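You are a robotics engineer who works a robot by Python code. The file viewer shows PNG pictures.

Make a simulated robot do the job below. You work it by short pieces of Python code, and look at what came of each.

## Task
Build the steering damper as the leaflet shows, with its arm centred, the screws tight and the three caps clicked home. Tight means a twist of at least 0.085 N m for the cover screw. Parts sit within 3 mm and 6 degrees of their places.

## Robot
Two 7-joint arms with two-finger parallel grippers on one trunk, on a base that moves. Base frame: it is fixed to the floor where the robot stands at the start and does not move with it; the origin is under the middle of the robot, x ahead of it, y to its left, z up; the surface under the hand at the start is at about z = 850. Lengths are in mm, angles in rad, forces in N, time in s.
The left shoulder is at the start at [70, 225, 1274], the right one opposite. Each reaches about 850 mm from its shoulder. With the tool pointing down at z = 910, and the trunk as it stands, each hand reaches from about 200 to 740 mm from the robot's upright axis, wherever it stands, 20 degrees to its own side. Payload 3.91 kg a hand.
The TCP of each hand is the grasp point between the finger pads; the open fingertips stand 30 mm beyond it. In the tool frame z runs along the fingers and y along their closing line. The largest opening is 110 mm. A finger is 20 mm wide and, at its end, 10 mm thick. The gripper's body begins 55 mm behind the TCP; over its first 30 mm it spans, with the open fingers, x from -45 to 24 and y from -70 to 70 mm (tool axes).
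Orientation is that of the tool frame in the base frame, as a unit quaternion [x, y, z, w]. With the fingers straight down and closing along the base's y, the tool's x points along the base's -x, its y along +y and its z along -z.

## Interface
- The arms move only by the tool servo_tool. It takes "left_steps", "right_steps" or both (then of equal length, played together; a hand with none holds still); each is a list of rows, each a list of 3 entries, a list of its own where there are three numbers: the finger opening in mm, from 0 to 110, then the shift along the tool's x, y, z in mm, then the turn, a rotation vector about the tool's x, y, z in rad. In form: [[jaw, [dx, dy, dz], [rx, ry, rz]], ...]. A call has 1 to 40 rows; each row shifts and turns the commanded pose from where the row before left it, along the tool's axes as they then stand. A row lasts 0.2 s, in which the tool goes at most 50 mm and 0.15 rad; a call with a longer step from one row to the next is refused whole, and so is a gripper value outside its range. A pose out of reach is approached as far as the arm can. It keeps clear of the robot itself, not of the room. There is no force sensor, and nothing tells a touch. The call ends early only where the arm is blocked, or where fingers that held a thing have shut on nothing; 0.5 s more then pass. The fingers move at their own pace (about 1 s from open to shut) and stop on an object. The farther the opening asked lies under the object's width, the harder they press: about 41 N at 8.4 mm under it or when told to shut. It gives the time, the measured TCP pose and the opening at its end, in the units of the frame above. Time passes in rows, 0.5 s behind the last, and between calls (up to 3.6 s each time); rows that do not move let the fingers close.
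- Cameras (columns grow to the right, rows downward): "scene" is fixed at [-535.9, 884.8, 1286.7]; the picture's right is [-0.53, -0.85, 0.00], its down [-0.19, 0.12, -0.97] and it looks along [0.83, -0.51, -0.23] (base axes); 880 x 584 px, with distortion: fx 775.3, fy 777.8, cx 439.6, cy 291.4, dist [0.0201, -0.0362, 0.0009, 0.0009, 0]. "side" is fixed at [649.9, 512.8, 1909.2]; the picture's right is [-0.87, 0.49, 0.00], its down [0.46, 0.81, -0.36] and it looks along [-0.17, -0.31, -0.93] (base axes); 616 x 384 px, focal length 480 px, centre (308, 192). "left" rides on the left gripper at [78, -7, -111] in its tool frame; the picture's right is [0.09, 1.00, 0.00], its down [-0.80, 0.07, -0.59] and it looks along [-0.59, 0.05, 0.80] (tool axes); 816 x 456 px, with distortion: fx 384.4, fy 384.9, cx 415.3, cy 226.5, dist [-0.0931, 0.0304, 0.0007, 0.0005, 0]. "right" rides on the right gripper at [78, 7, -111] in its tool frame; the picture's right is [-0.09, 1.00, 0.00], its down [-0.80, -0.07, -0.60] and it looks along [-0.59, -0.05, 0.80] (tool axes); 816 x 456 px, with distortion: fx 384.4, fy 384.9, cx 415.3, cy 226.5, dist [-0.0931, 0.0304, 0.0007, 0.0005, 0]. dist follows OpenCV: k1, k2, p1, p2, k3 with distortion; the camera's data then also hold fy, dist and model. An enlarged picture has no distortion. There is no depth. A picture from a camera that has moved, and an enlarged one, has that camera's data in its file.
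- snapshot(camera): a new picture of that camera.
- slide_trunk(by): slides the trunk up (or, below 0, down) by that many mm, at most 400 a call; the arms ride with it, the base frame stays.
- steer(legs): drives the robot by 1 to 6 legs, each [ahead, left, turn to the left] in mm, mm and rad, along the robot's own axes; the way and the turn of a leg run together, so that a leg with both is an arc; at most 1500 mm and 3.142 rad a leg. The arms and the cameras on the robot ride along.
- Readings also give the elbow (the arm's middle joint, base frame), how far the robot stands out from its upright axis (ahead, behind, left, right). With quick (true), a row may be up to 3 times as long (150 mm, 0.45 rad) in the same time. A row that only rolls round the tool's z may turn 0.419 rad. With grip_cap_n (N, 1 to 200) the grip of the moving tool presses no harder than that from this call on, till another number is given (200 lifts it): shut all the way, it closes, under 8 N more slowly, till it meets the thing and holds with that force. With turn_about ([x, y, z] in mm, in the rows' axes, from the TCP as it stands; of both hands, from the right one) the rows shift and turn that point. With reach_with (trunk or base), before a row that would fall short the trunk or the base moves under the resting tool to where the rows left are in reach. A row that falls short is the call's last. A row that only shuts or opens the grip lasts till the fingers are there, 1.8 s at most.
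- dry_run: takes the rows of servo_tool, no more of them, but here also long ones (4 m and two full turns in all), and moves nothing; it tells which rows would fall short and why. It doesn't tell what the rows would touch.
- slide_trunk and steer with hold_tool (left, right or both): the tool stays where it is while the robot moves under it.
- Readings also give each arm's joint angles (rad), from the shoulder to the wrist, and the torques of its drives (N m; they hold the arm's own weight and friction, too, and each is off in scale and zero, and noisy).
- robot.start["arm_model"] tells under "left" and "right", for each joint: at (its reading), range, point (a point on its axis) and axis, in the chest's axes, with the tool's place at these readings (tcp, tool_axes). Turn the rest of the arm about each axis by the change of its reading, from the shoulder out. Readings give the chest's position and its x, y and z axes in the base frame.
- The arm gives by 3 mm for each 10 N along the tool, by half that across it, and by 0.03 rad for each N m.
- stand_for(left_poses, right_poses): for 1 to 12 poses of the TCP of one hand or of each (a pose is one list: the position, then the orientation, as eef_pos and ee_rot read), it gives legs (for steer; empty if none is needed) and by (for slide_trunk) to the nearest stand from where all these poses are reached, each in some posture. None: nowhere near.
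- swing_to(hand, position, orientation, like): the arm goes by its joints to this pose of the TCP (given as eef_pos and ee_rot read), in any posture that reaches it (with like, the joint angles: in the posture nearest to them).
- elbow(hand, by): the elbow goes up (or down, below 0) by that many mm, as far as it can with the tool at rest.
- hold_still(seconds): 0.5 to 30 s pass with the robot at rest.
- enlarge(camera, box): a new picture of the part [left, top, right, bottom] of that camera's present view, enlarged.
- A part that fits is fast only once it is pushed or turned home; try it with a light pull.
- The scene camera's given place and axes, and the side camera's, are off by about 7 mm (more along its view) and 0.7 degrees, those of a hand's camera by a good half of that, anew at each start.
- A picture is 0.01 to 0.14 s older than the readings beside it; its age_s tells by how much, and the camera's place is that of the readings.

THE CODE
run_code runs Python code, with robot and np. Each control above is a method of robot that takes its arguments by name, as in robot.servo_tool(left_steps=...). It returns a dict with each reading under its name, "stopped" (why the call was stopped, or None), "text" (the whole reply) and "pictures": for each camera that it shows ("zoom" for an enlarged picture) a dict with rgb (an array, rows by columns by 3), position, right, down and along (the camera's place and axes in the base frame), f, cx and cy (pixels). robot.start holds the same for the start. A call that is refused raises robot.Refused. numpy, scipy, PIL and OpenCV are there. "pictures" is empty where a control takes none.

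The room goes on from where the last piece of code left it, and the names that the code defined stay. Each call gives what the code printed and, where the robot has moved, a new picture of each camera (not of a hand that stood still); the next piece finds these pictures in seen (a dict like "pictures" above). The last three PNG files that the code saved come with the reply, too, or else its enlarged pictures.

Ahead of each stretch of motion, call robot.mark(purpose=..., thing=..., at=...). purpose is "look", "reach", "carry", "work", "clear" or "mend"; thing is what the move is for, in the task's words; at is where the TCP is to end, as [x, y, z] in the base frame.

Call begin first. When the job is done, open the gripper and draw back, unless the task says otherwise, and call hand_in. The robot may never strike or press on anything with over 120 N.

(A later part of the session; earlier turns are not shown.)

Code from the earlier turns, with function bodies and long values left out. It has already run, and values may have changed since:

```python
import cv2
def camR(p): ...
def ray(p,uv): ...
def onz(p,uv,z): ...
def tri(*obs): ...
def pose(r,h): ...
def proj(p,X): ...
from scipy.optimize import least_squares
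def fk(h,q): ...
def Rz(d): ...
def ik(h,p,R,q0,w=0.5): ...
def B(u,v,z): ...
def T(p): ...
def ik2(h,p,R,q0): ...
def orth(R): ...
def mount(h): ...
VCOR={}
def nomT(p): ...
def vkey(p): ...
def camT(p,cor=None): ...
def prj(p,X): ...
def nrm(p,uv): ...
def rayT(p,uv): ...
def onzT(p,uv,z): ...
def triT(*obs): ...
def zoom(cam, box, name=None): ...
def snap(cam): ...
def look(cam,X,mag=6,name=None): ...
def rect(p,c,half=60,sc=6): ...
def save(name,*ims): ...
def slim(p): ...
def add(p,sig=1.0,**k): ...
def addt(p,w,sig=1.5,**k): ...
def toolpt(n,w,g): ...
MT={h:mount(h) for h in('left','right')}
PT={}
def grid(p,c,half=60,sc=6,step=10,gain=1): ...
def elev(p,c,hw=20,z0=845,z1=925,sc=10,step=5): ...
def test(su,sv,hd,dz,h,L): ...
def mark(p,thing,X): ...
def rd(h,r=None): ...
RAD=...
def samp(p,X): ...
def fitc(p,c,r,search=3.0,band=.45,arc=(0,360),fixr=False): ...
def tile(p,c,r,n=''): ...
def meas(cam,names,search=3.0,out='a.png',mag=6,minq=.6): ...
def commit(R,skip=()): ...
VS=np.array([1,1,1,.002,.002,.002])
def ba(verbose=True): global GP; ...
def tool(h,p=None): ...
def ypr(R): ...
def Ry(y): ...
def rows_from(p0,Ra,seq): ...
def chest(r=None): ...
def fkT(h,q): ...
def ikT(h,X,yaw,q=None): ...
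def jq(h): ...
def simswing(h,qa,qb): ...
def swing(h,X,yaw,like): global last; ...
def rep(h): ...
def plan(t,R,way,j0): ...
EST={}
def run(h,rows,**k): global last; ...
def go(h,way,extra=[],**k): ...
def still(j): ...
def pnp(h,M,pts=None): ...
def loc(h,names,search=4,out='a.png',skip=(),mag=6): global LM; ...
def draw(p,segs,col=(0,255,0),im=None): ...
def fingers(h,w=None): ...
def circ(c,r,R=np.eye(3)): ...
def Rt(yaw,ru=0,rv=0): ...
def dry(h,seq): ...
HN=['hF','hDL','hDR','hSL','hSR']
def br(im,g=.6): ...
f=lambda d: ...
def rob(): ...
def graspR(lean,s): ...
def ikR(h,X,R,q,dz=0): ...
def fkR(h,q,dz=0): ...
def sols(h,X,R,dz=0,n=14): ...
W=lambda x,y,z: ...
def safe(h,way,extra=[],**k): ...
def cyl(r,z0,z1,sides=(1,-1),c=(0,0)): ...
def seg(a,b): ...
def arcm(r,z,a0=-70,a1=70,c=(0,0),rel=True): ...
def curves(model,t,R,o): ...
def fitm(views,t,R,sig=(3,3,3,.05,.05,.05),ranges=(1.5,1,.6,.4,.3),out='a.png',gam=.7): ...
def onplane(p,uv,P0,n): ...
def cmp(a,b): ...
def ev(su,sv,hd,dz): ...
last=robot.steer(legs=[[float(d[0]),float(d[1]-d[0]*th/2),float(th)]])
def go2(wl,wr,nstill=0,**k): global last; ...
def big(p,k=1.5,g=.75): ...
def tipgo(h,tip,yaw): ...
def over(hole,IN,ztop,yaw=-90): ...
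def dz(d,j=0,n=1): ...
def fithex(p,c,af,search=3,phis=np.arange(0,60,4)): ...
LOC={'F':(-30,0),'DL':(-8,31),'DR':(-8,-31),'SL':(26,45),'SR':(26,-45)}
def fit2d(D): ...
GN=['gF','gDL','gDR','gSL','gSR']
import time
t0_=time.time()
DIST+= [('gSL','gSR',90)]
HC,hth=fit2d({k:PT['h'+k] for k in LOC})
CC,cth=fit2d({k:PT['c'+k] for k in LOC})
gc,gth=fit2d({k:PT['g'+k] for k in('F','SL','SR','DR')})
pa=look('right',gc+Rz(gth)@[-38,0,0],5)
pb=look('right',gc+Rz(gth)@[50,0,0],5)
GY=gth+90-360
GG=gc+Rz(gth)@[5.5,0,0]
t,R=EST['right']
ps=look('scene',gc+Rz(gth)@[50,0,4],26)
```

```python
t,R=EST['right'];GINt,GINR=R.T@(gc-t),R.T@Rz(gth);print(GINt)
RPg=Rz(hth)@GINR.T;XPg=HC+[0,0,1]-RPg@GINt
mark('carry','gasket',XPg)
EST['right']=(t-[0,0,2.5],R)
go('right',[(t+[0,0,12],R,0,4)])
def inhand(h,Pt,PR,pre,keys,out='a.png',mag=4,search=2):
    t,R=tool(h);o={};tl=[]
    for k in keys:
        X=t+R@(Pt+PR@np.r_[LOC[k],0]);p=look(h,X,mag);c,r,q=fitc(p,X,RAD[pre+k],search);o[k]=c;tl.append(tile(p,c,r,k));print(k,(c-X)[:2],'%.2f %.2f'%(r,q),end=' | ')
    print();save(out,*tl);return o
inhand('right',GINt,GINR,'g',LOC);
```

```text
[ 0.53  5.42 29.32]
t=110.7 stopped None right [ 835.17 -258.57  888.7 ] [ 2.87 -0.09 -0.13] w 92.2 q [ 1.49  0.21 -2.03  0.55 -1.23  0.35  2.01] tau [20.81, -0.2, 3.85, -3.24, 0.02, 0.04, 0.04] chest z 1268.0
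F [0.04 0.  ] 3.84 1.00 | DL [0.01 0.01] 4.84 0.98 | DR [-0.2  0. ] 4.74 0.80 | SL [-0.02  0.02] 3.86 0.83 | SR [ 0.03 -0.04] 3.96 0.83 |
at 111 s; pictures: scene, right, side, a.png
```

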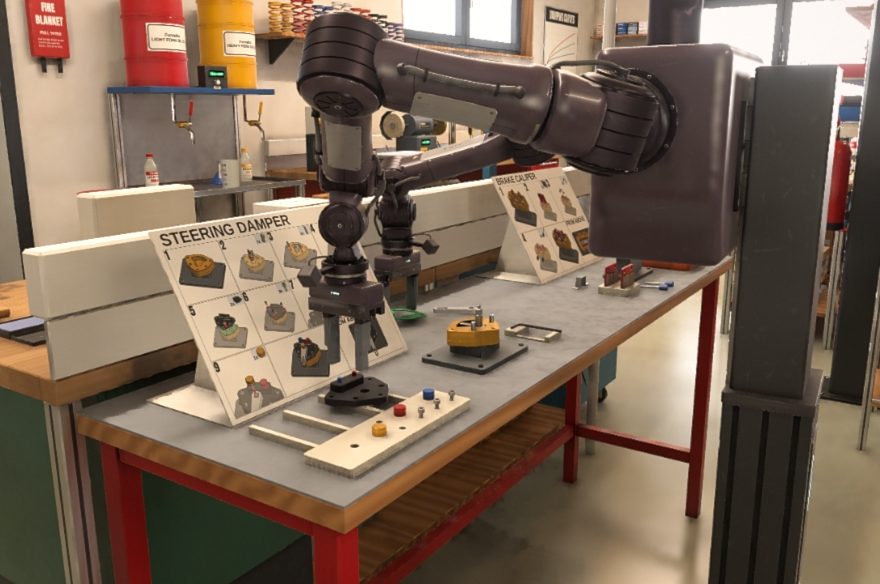

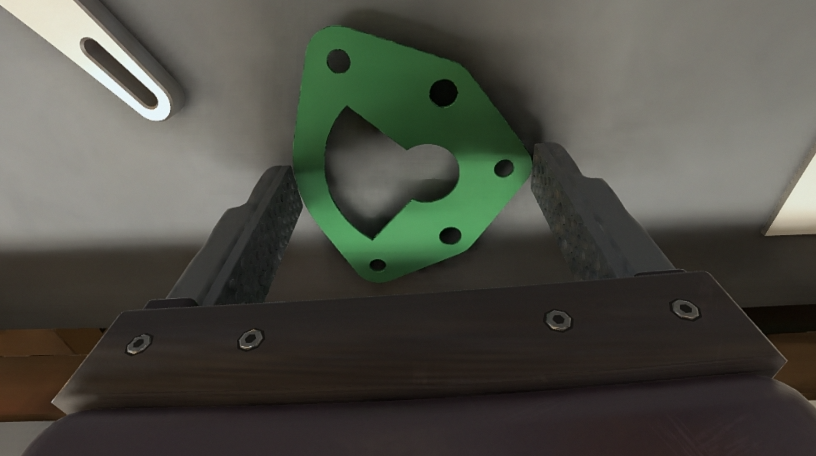

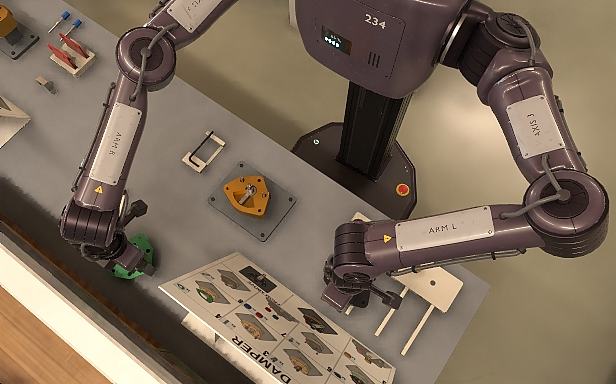

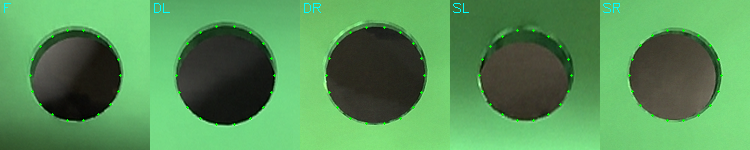

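```python
def static(n,X,r,rc=None):
    """top disc from the side camera, refined by the cylinder's flanks in the scene camera"""
    pd=look('side',X,12);ps=look('scene',X,24)
    t,_=fitm([(pd,[arcm(r,0,0,350)]),(ps,[cyl(rc,-7,-1.5),arcm(r,0,110,250)])],X,np.eye(3),sig=(.6,.6,.4,1e-4,1e-4,1e-4),ranges=(.6,.4,.3),out=None)
    PT[n]=t;RAD[n]=r;print(n,t-X);return tile(pd,t,r,n)
save('c.png',static('pL',PT['hDL']+[0,0,14.3],3.0,4),static('pR',PT['hDR']+[0,0,14.3],3.0,4),static('pV',HC+[0,0,37.9],2.03,3))
safe('right',[([815,-252,915],GY+5,0,14,8),([690,-200,985],-305,0,26,15),(XPg+[0,0,58],RPg,0,24,10),(XPg+[0,0,42],RPg,0,6),(XPg+[0,0,20],RPg,0,6)],extra=still(0)*2)
assert last['right_gripper_width']>90
inhand('right',GINt,GINR,'g',LOC,'b.png')
loc('right',HN+['pL','pR','pV'],mag=4,out='a.png',skip=('hDL','hDR'))
```

```text
fit: d [0.38 0.27 0.65] [ 0. -0. -0.] inl 0.83 med 0.053
pL [0.38 0.27 0.65]
fit: d [-0.33 -0.5   0.62] [ 0. -0.  0.] inl 0.60 med 0.087
pR [-0.33 -0.5   0.62]
fit: d [-0.36  0.21  0.12] [ 0. -0. -0.] inl 0.74 med 0.047
pV [-0.36  0.21  0.12]
t=116.4 stopped None right [ 567.68 -134.41  956.3 ] [89.75  0.   -0.  ] w 92.2 q [ 1.8   0.5  -1.99  2.03 -1.2   0.05  1.57] tau [13.92, -0.4, 7.65, -0.5, 0.01, 0.02, 0.06] chest z 1268.1
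F [ 0.07 -0.03] 3.89 0.73 | DL [ 0.02 -0.06] 4.86 0.71 | DR [ 0.04 -0.23] 4.75 0.71 | SL [-0.06 -0.06] 3.85 0.82 | SR [-0.22 -0.07] 3.73 0.92 | 
hF d=[-0.97  3.03] r=4.26 q=0.26 | hDL d=[ 3.19 -0.04] r=5.23 q=0.28 | hDR d=[-2.91 -2.93] r=5.15 q=0.31 | hSL d=[ 2.33 -3.99] r=4.25 q=0.37 | hSR d=[1.15 0.67] r=4.12 q=0.36 | pL d=[-1.35  3.5 ] r=2.88 q=0.44 | pR d=[-0.12  2.37] r=2.76 q=0.30 | pV d=[ 0.73 -3.52] r=2.02 q=0.31 | 
Traceback (most recent call last):
  File "code72", line 11, in <module>
    loc('right',HN+['pL','pR','pV'],mag=4,out='a.png',skip=('hDL','hDR'))
    ~~~^^^^^^^^^^^^^^^^^^^^^^^^^^^^^^^^^^^^^^^^^^^^^^^^^^^^^^^^^^^^^^^^^^
  File "code23", line 43, in loc
    t,R=pnp(h,LM)
        ~~~^^^^^^
  File "code23", line 32, in pnp
    pts=pts or PT;p0=next(iter(M.values()))[0];k=vkey(p0);o,R=nomT(p0)
                     ~~~~^^^^^^^^^^^^^^^^^^
StopIteration
at 116 s; pictures: scene, right, side, c.png, b.png, a.png
```

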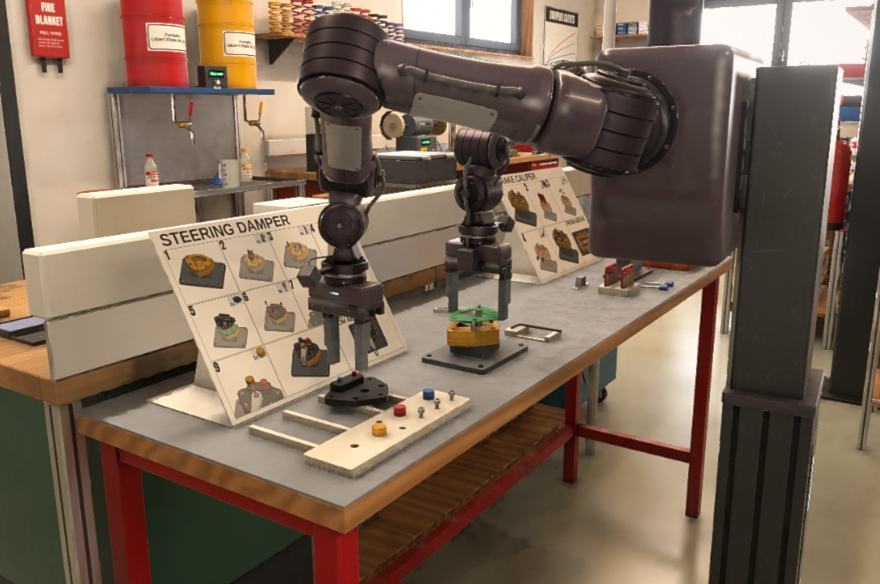

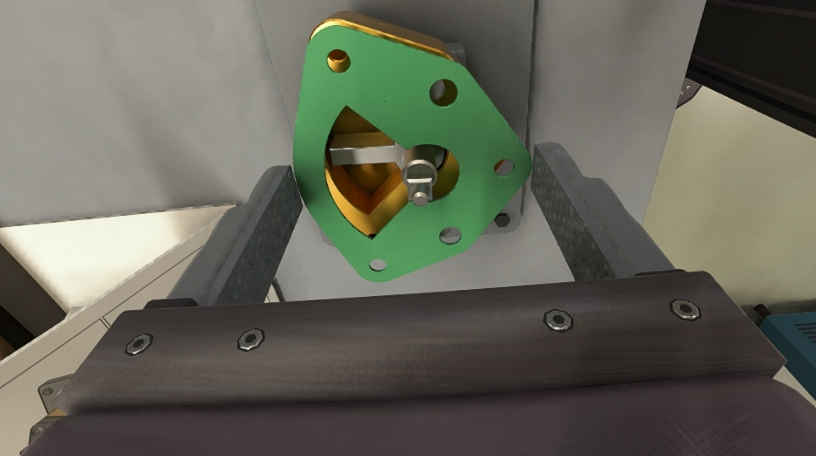

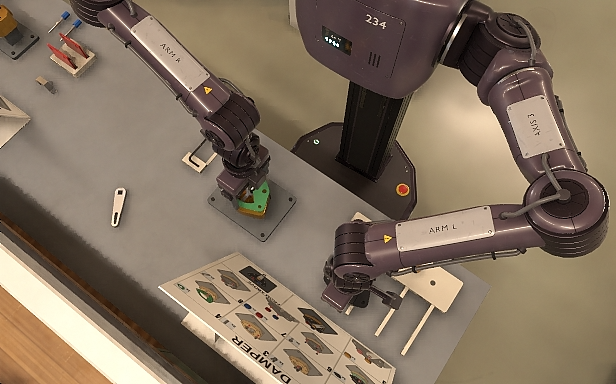

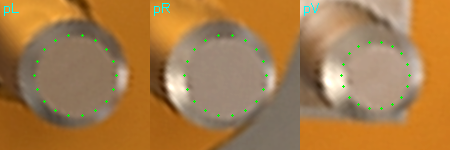

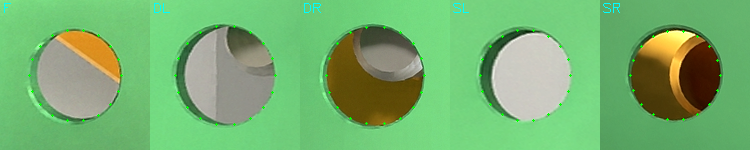

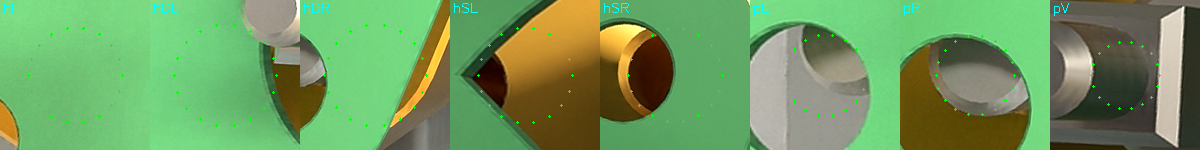

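```python
pr=look('right',HC+[-5,0,20],2.6);ps=look('scene',HC+[0,0,15],13);pd=look('side',HC+[0,0,15],9)
t,R=tool('right');print(t,ypr(R))
def gk(t,R,Pt,PR,pre): return [circ(t+R@(Pt+PR@np.r_[LOC[k],0]),RAD[pre+k]) for k in LOC]
for n,p in zip('abc',(pr,ps,pd)):
    p=big(p,1.5);im=draw(p,gk(t,R,GINt,GINR,'g'),(255,0,0));save(n+'.png',draw(p,[circ(PT[k],RAD[k]) for k in('pL','pR','pV','hSL','hSR','hF')],(0,0,255),im))
```

```text
[ 567.71 -134.42  958.19] [89.79  0.07 -0.08]
at 116 s; pictures: a.png, b.png, c.png
```

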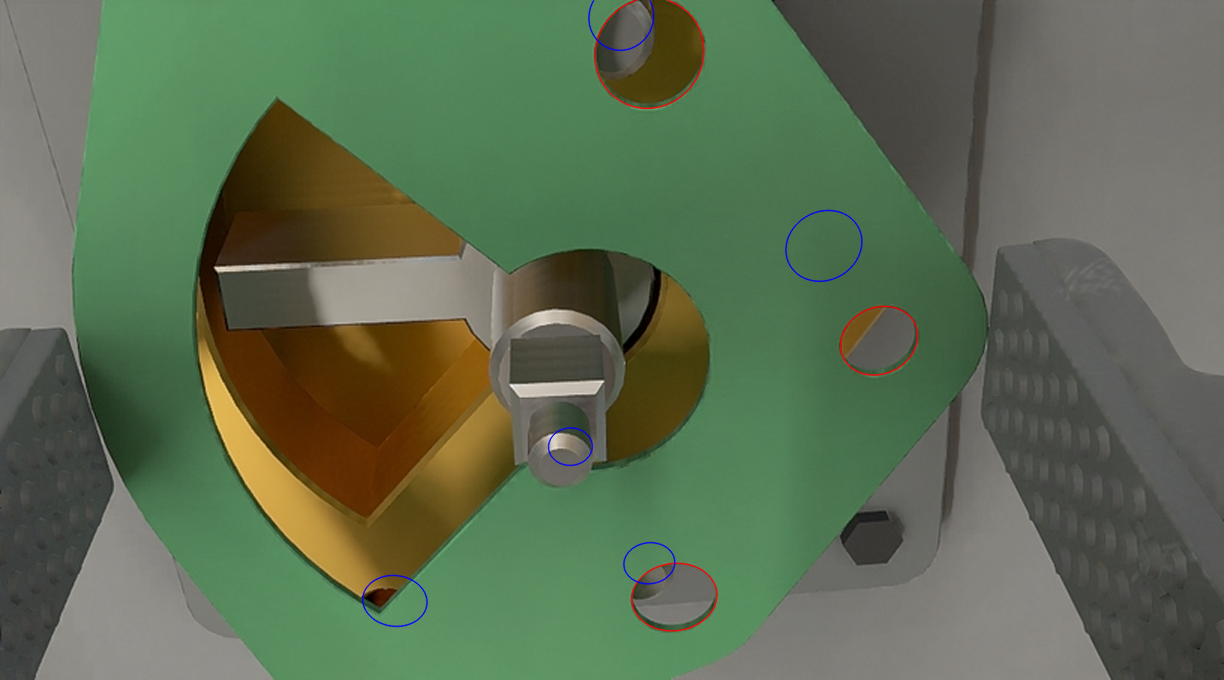

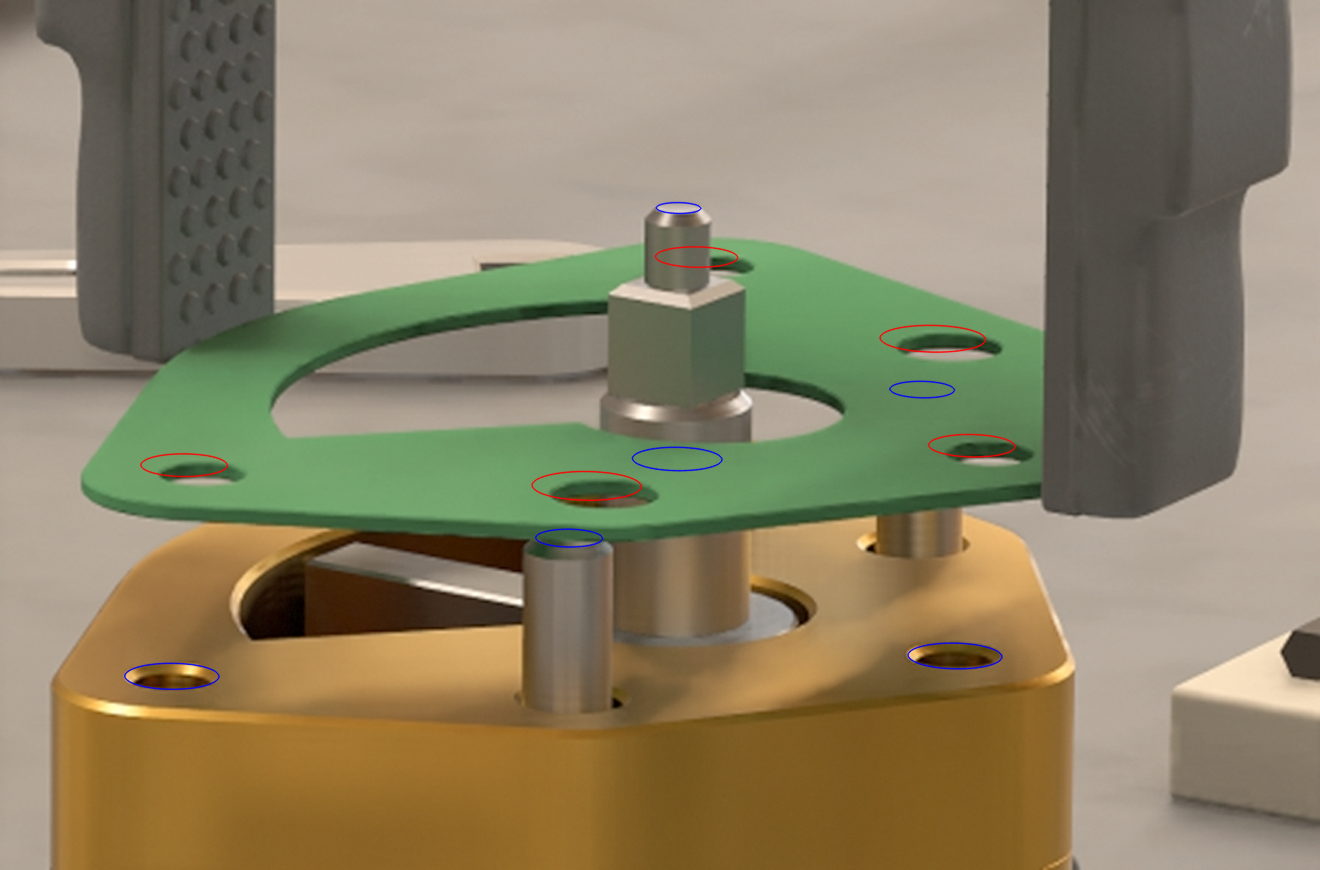

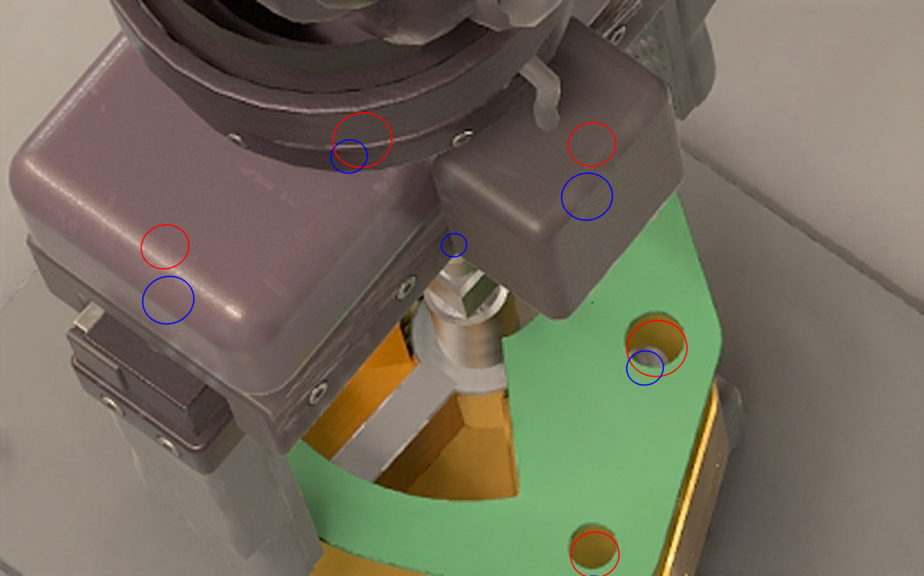

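```python
def joint(h,hand,stat,sig=.15):
    """hand: (pic, world point, uv); stat: (pic, point in tool frame, uv)"""
    p0=snap(h);k=vkey(p0)
    def f(x):
        VCOR[k]=x;t,R=tool(h,p0);r=[]
        for p,X,uv in hand: r.append((prj(p,X)-uv)*np.linalg.norm(camT(p)[0]-X)/p['f']/sig)
        for p,Xt,uv in stat: X=t+R@Xt;r.append((prj(p,X)-uv)*np.linalg.norm(camT(p)[0]-X)/p['f']/sig)
        return np.r_[np.concatenate(r),x/VS]
    s=least_squares(f,np.zeros(6),x_scale=VS);f(s.x);print('res',s.fun[:-6]*sig);t,R=tool(h,p0);print('off from expected',t-EST[h][0]);EST[h]=(t,R);print(t,ypr(R));return t,R
PR,PS,PD=[big(p,1.5) for p in(pr,ps,pd)];gi=lambda k:GINt+GINR@np.r_[LOC[k],0]
t,R=joint('right',[(PR,PT['pV'],(561,465)),(PR,PT['bFL'],(873,543))],[(PS,gi('DL'),(603,494)),(PS,gi('SL'),(201,473)),(PS,gi('DR'),(948,347)),(PS,gi('F'),(989,454)),(PD,gi('DL'),(656,340)),(PD,gi('SL'),(593,547))])
print('gasket-HC',t+R@GINt-HC)
XPg=HC+[0,0,1.3]-RPg@GINt
safe('right',[(XPg+[0,0,16.6],RPg,0,2.5)],extra=still(0)*3)
pr=look('right',HC+[-5,0,20],2.4);ps=look('scene',HC+[0,0,15],13);pd=look('side',HC+[0,0,15],9)
t,R=EST['right']
for n,p in zip('abc',(pr,ps,pd)):
    p=big(p,1.5);save(n+'.png',p['rgb'] if n=='a' else draw(p,gk(t,R,GINt,GINR,'g'),(255,0,0)))
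```

```text
res [-0.1  -0.11  0.06  0.03  0.07 -0.01  0.02  0.05  0.05 -0.02 -0.05 -0.05 -0.13  0.12  0.06 -0.01]
off from expected [-3.28  0.13 -1.45]
[ 566.66 -135.65  957.25] [89.84  0.14 -0.04]
gasket-HC [-3.35  0.13 19.57]
t=117.6 stopped None right [ 572.08 -135.13  956.3 ] [90.26  0.1  -0.06] w 92.2 q [ 1.8   0.5  -2.    2.01 -1.2   0.05  1.55] tau [13.9, 0.36, 7.84, -0.86, 0.03, -0.07, 0.0] chest z 1268.1
at 118 s; pictures: scene, right, side, a.png, b.png, c.png
```

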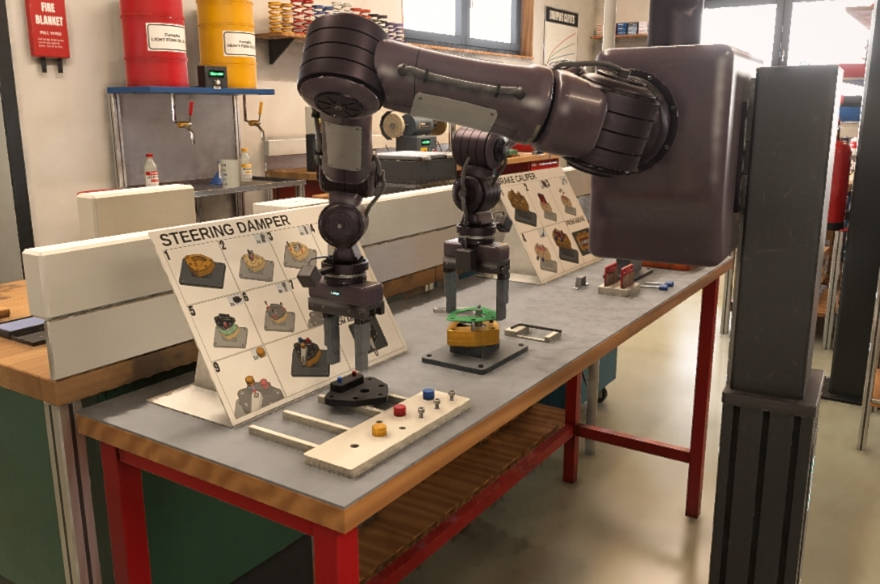

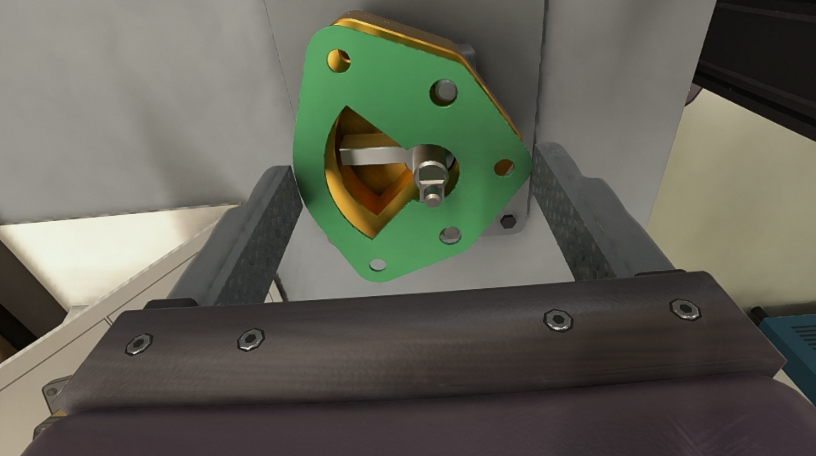

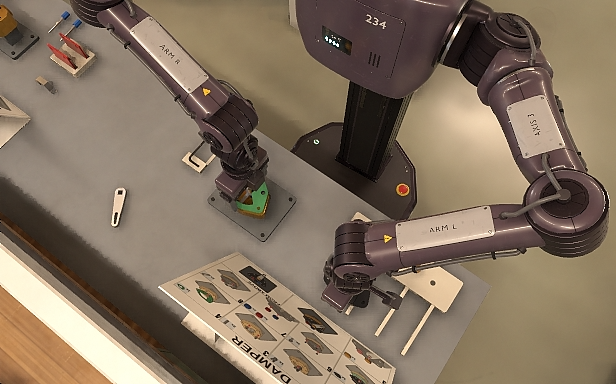

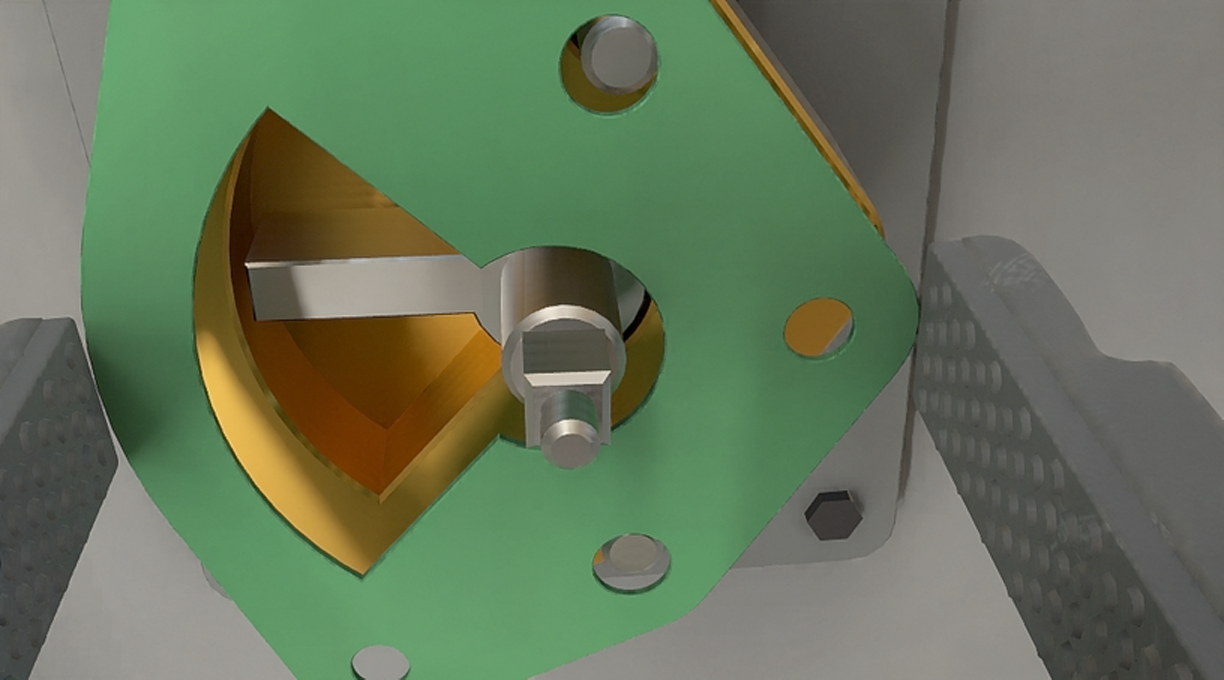

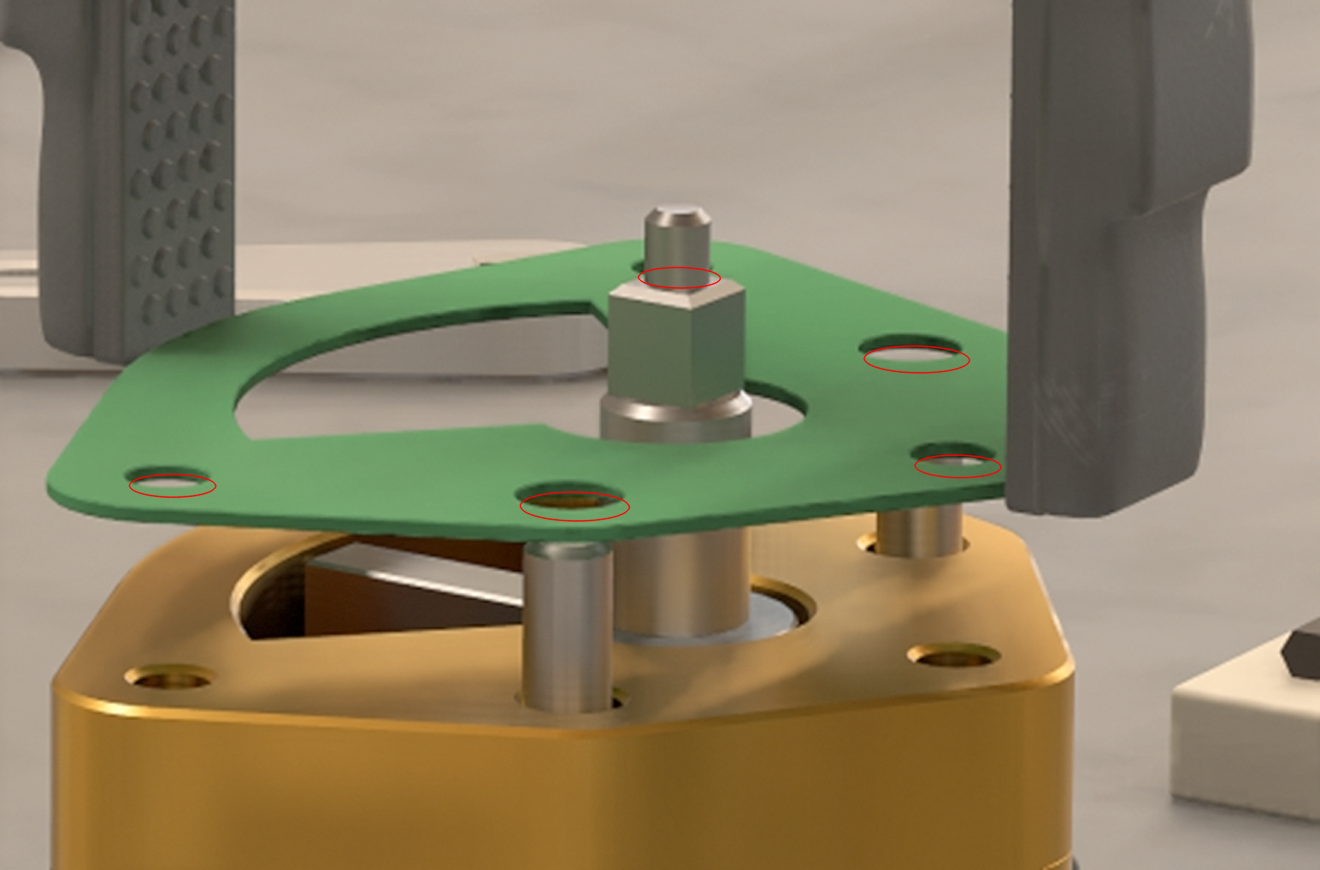

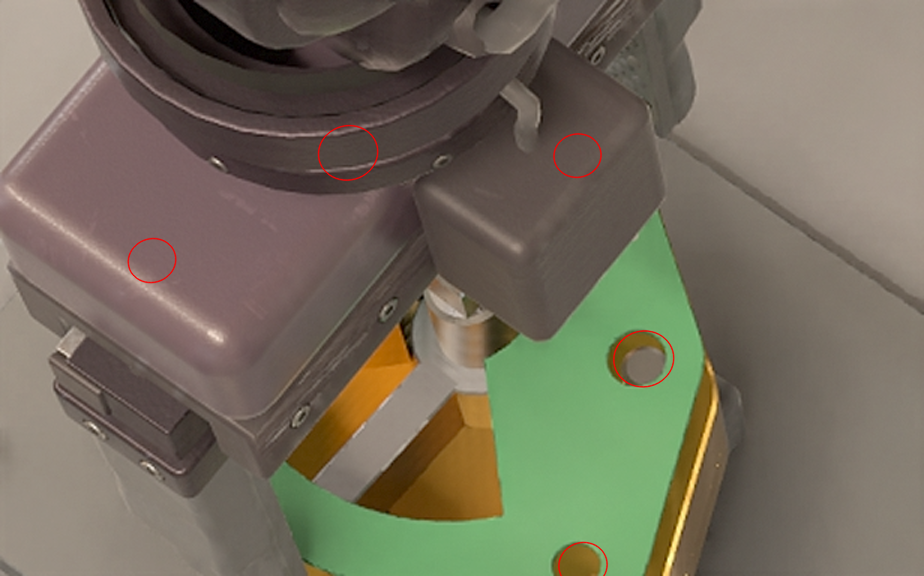

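```python
PR,PS,PD=[big(p,1.5) for p in(pr,ps,pd)]
t,R=joint('right',[(PR,PT['pV'],(571,449)),(PR,PT['bFL'],(834,520))],[(PS,gi('DL'),(570,495)),(PS,gi('SL'),(167,475)),(PS,gi('DR'),(910,348)),(PS,gi('F'),(952,454)),(PD,gi('DL'),(638,358)),(PD,gi('SL'),(577,566))])
print('gasket-HC',t+R@GINt-HC)
a=onzT(PR,(621,57),PT['pR'][2]);b=onzT(PR,(633,551),PT['pL'][2]);print(a-PT['pR'],b-PT['pL'],triT((PR,(633,551)),(PD,(644,366)),(PS,(568,539))),PT['pL'])
print('hole - dowel',t+R@gi('DR')-a,t+R@gi('DL')-b)
save('a.png',np.zeros((8,8,3),np.uint8))
```

```text
res [-0.12 -0.04  0.09 -0.03 -0.03 -0.02  0.05  0.06 -0.02 -0.    0.02 -0.02 -0.11  0.1   0.04 -0.08]
off from expected [ 0.99 -0.47  0.76]
[ 570.93 -136.25  956.35] [90.35  0.18  0.02]
gasket-HC [ 0.91 -0.49 18.67]
[-0.16  0.34  0.  ] [-0.09  0.    0.  ] (array([ 556.8 , -105.12,  923.3 ]), array([0.07, 0.19, 0.18])) [ 556.86 -105.05  923.32]
hole - dowel [ 1.5  -0.34  3.77] [ 0.49 -0.79  3.75]
at 118 s; pictures: a.png
```

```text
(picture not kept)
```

```python
RPg=Rz(-.25)@GINR.T;XPg=HC+[-.1,.05,1.3]-RPg@GINt
go('right',[(XPg+[0,0,14.6],RPg,0,1.5)],extra=still(0)*2)
def gview():
    t,R=tool('right');tl=[]
    for k in('DL','DR','SL','SR','F'):
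        X=t+R@gi(k);p=look('right',X,8);im=np.ascontiguousarray(br(rect(p,X,7,20),.7));cv2.circle(im,(140,140),int(RAD['g'+k]*20),(255,0,0),1);cv2.circle(im,(140,140),60,(0,0,255),1);tl.append(im)
    save('a.png',*tl);look('scene',HC+[0,0,15],13,'b.png')
gview()
```

```text
t=118.5 stopped None right [ 570.28 -134.51  952.6 ] [89.85  0.19 -0.12] w 92.2 q [ 1.8   0.49 -2.    2.01 -1.2   0.04  1.56] tau [13.6, -0.24, 7.93, -0.41, -0.03, -0.03, 0.01] chest z 1268.1
at 119 s; pictures: scene, side, a.png, b.png
```

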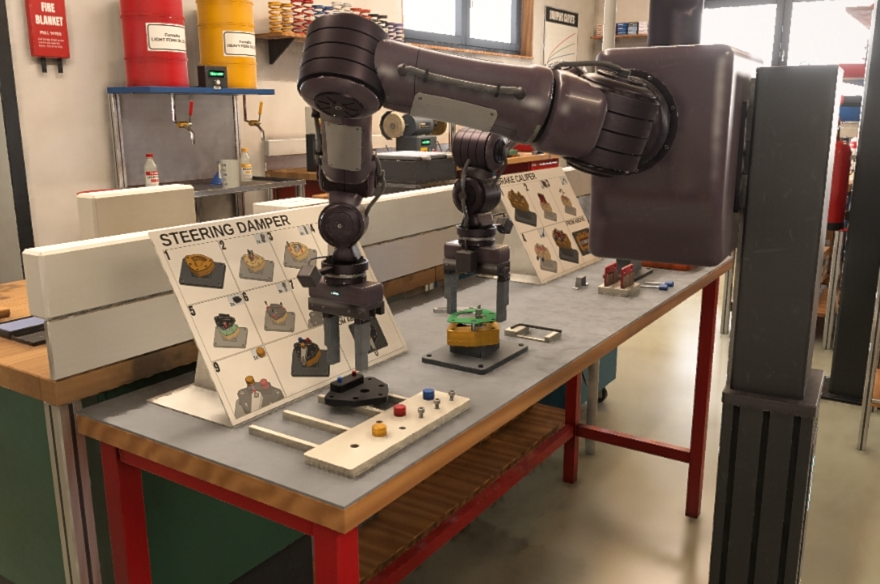

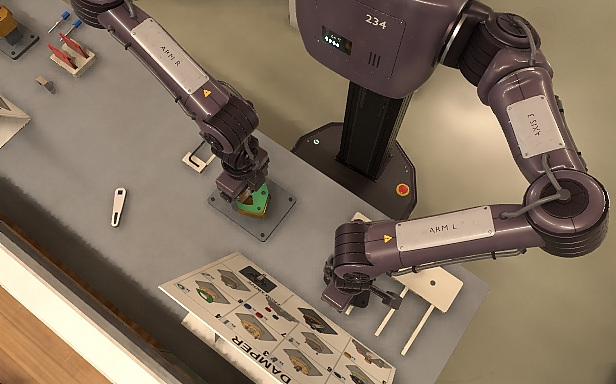

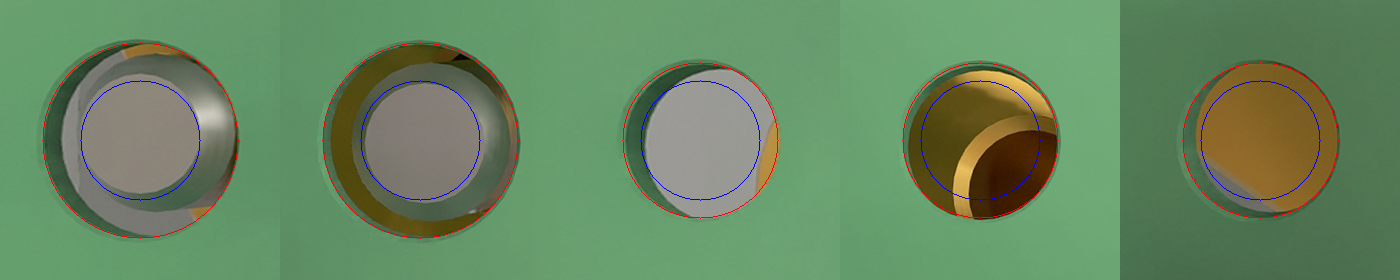

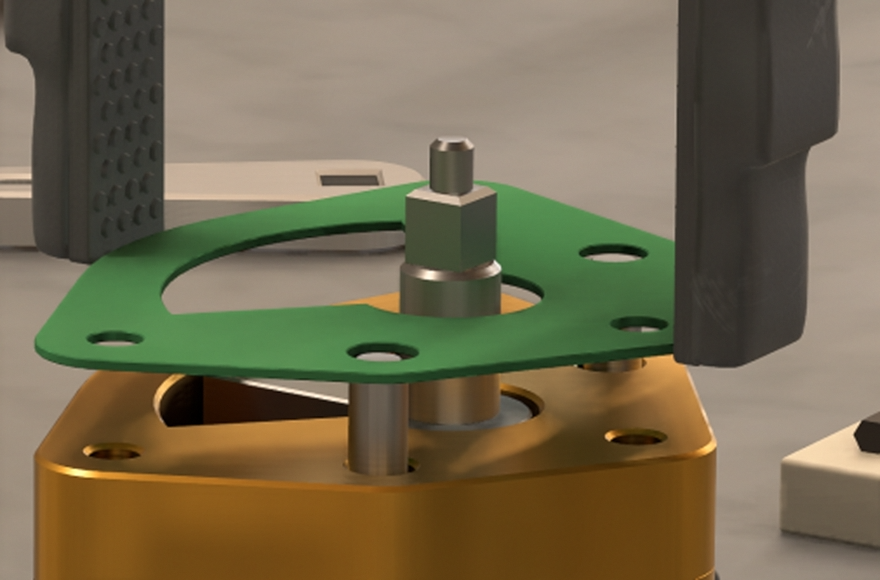

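```python
mark('carry','gasket',XPg)
go('right',[(XPg+[.05,.25,-.1],RPg,0,2)],extra=still(0)*2)
gview()
```

```text
t=120.7 stopped None right [ 569.95 -135.46  937.6 ] [89.75 -0.19  0.12] w 92.2 q [ 1.78  0.48 -2.03  1.99 -1.16  0.02  1.55] tau [12.78, 0.11, 6.43, -0.81, 0.13, -0.22, -0.05] chest z 1268.2
at 121 s; pictures: scene, right, side, a.png, b.png
```

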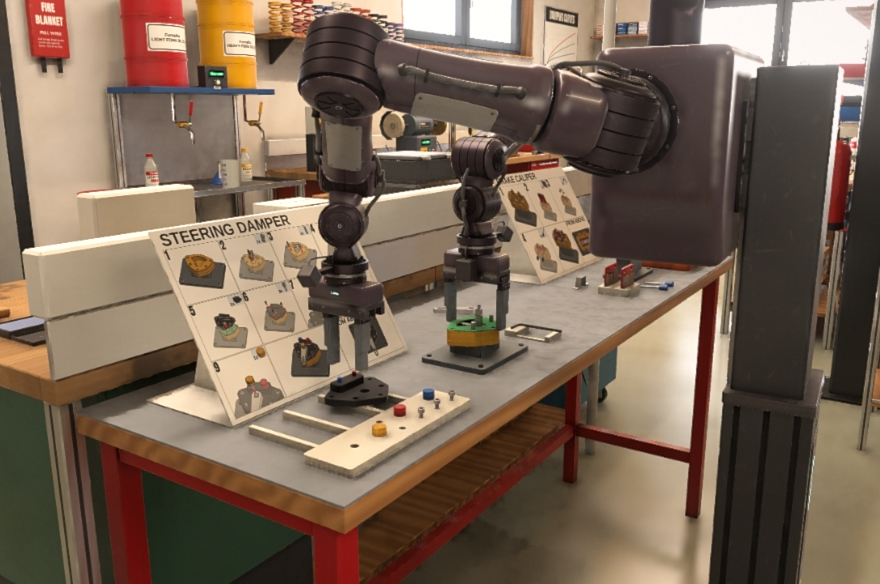

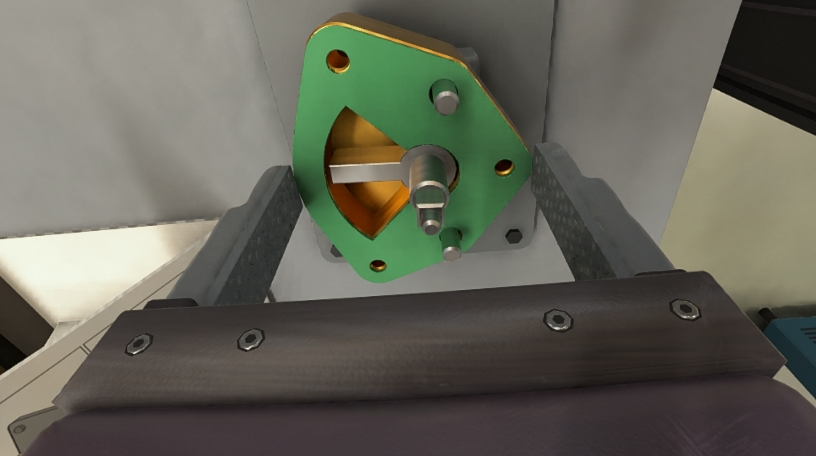

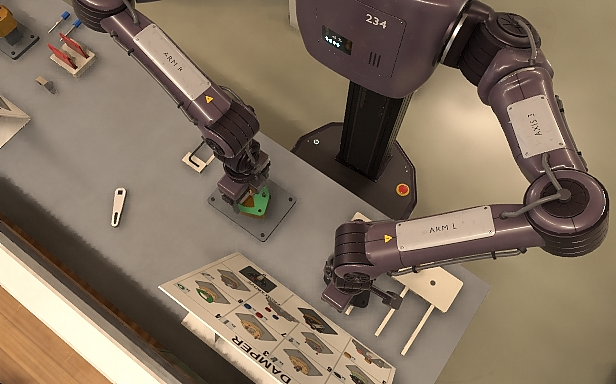

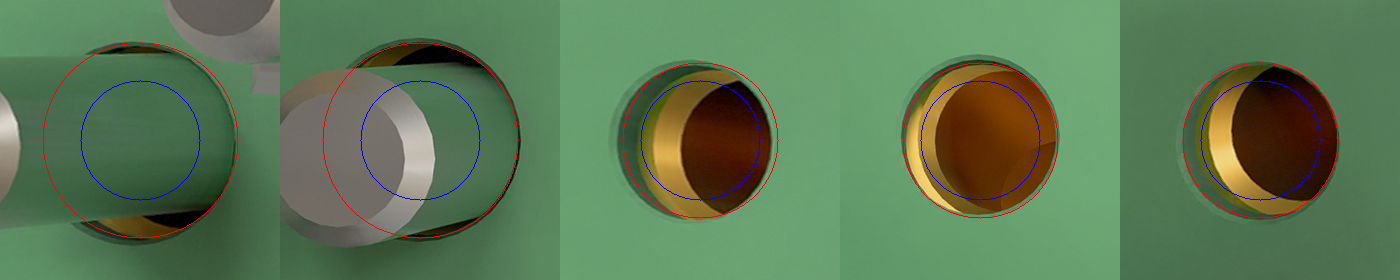

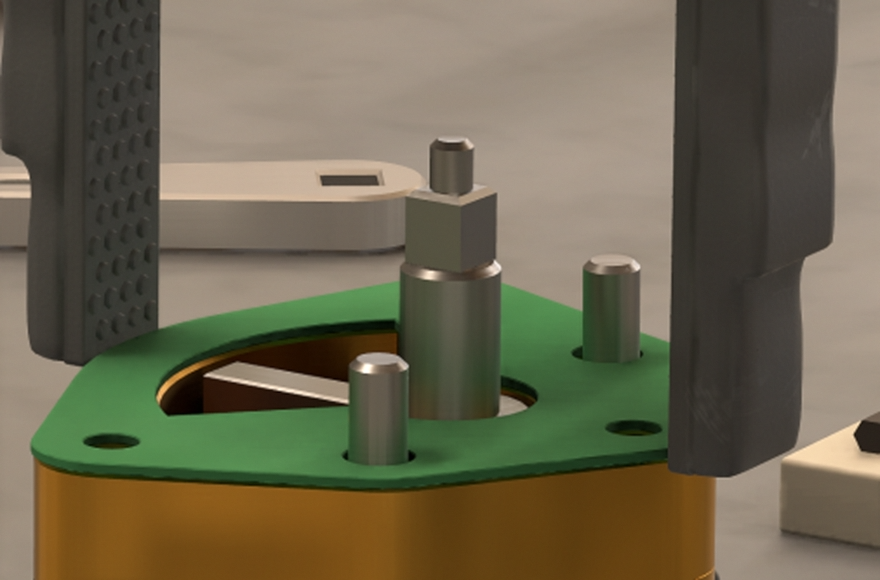

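```python
t,R=EST['right']
mark('clear','gasket',[615,-400,1035])
run('right',still(106),grip_cap_n=200)
safe('right',[(t+[0,0,55],R,106,22,15),([590,-260,1025],-300,60,40,20),([615,-400,1035],-335,40,35)])
RAD.update(red=7.98,blue=7.98,gold=8.96)
loc('left',['red','blue','cSL','cSR','cB','cR','cF','cDL'],mag=4,out=None,skip=('cF','cDL'))
CB=CC+Rz(cth)@[34,0,0]
mark('reach','cover',[*CB[:2],904])
go('left',[([*CB[:2],912],-90,38,12),([*CB[:2],904.2],-90,34,4)],extra=still(34))
loc('left',['red','blue','cSL','cSR','cB','cR','cF','cDL'],mag=4,out='a.png')
look('scene',HC+[0,0,15],11,'b.png')
```

```text
t=121.5 stopped None right [ 570.09 -134.2   936.5 ] [89.75 -0.1   0.06] w 106.2 q [ 1.78  0.48 -2.03  1.99 -1.16  0.02  1.55] tau [14.59, 0.38, 7.92, -0.26, -0.04, -0.04, 0.05] chest z 1267.9
t=124.8 stopped None right [ 613.86 -398.06 1033.4 ] [24.9  -0.46 -0.11] w 40.1 q [ 2.2   1.24 -2.2   1.98 -1.46  0.15  1.89] tau [10.27, -6.4, 8.5, -1.14, -0.03, 0.02, 0.04] chest z 1268.8
red d=[0.81 0.36] r=7.94 q=0.76 | blue d=[0.87 0.69] r=7.93 q=0.86 | cSL d=[0.21 0.35] r=3.75 q=0.69 | cSR d=[0.25 0.75] r=3.73 q=0.73 | cB d=[0.12 0.1 ] r=2.79 q=0.51 | cR d=[0.17 0.4 ] r=2.69 q=0.60 | cF d=[0.59 0.65] r=3.44 q=0.84 | cDL d=[0.43 0.45] r=4.65 q=0.88 | 
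pnp res mm 0.059 max 0.14
off from expected [ 0.02 -1.2  -0.01] [0.06 0.14 0.  ]
TOOL left [622.87 155.53 934.87] [-90.09   0.3    0.51] tip [622.71 155.79 904.87]
t=126.0 stopped None left [623.31 162.14 904.4 ] [-89.58  -0.06  -0.1 ] w 33.8 q [ 1.77  0.69 -2.18  1.76 -1.07  0.06  0.97] tau [11.96, -0.81, 5.3, -0.65, 0.05, -0.04, -0.03] chest z 1269.5
red d=[-0.22  0.6 ] r=7.88 q=0.88 | blue d=[-0.2   1.41] r=7.87 q=0.87 | cSL d=[-1.65  0.52] r=3.72 q=0.62 | cSR d=[-1.56  1.43] r=3.69 q=0.69 | cB d=[-1.78  0.64] r=2.69 q=0.56 | cR d=[-1.71  1.22] r=2.58 q=0.67 | cF d=[-0.85  1.12] r=3.41 q=0.63 | cDL d=[-1.18  0.71] r=4.63 q=0.73 | 
pnp res mm 0.059 max 0.13
off from expected [-0.91  2.48  1.54] [-0.08 -0.05  0.28]
TOOL left [621.97 161.09 905.74] [-89.72  -0.05  -0.08] tip [622.   161.05 875.74]
at 126 s; pictures: scene, right, left, side, a.png, b.png
```

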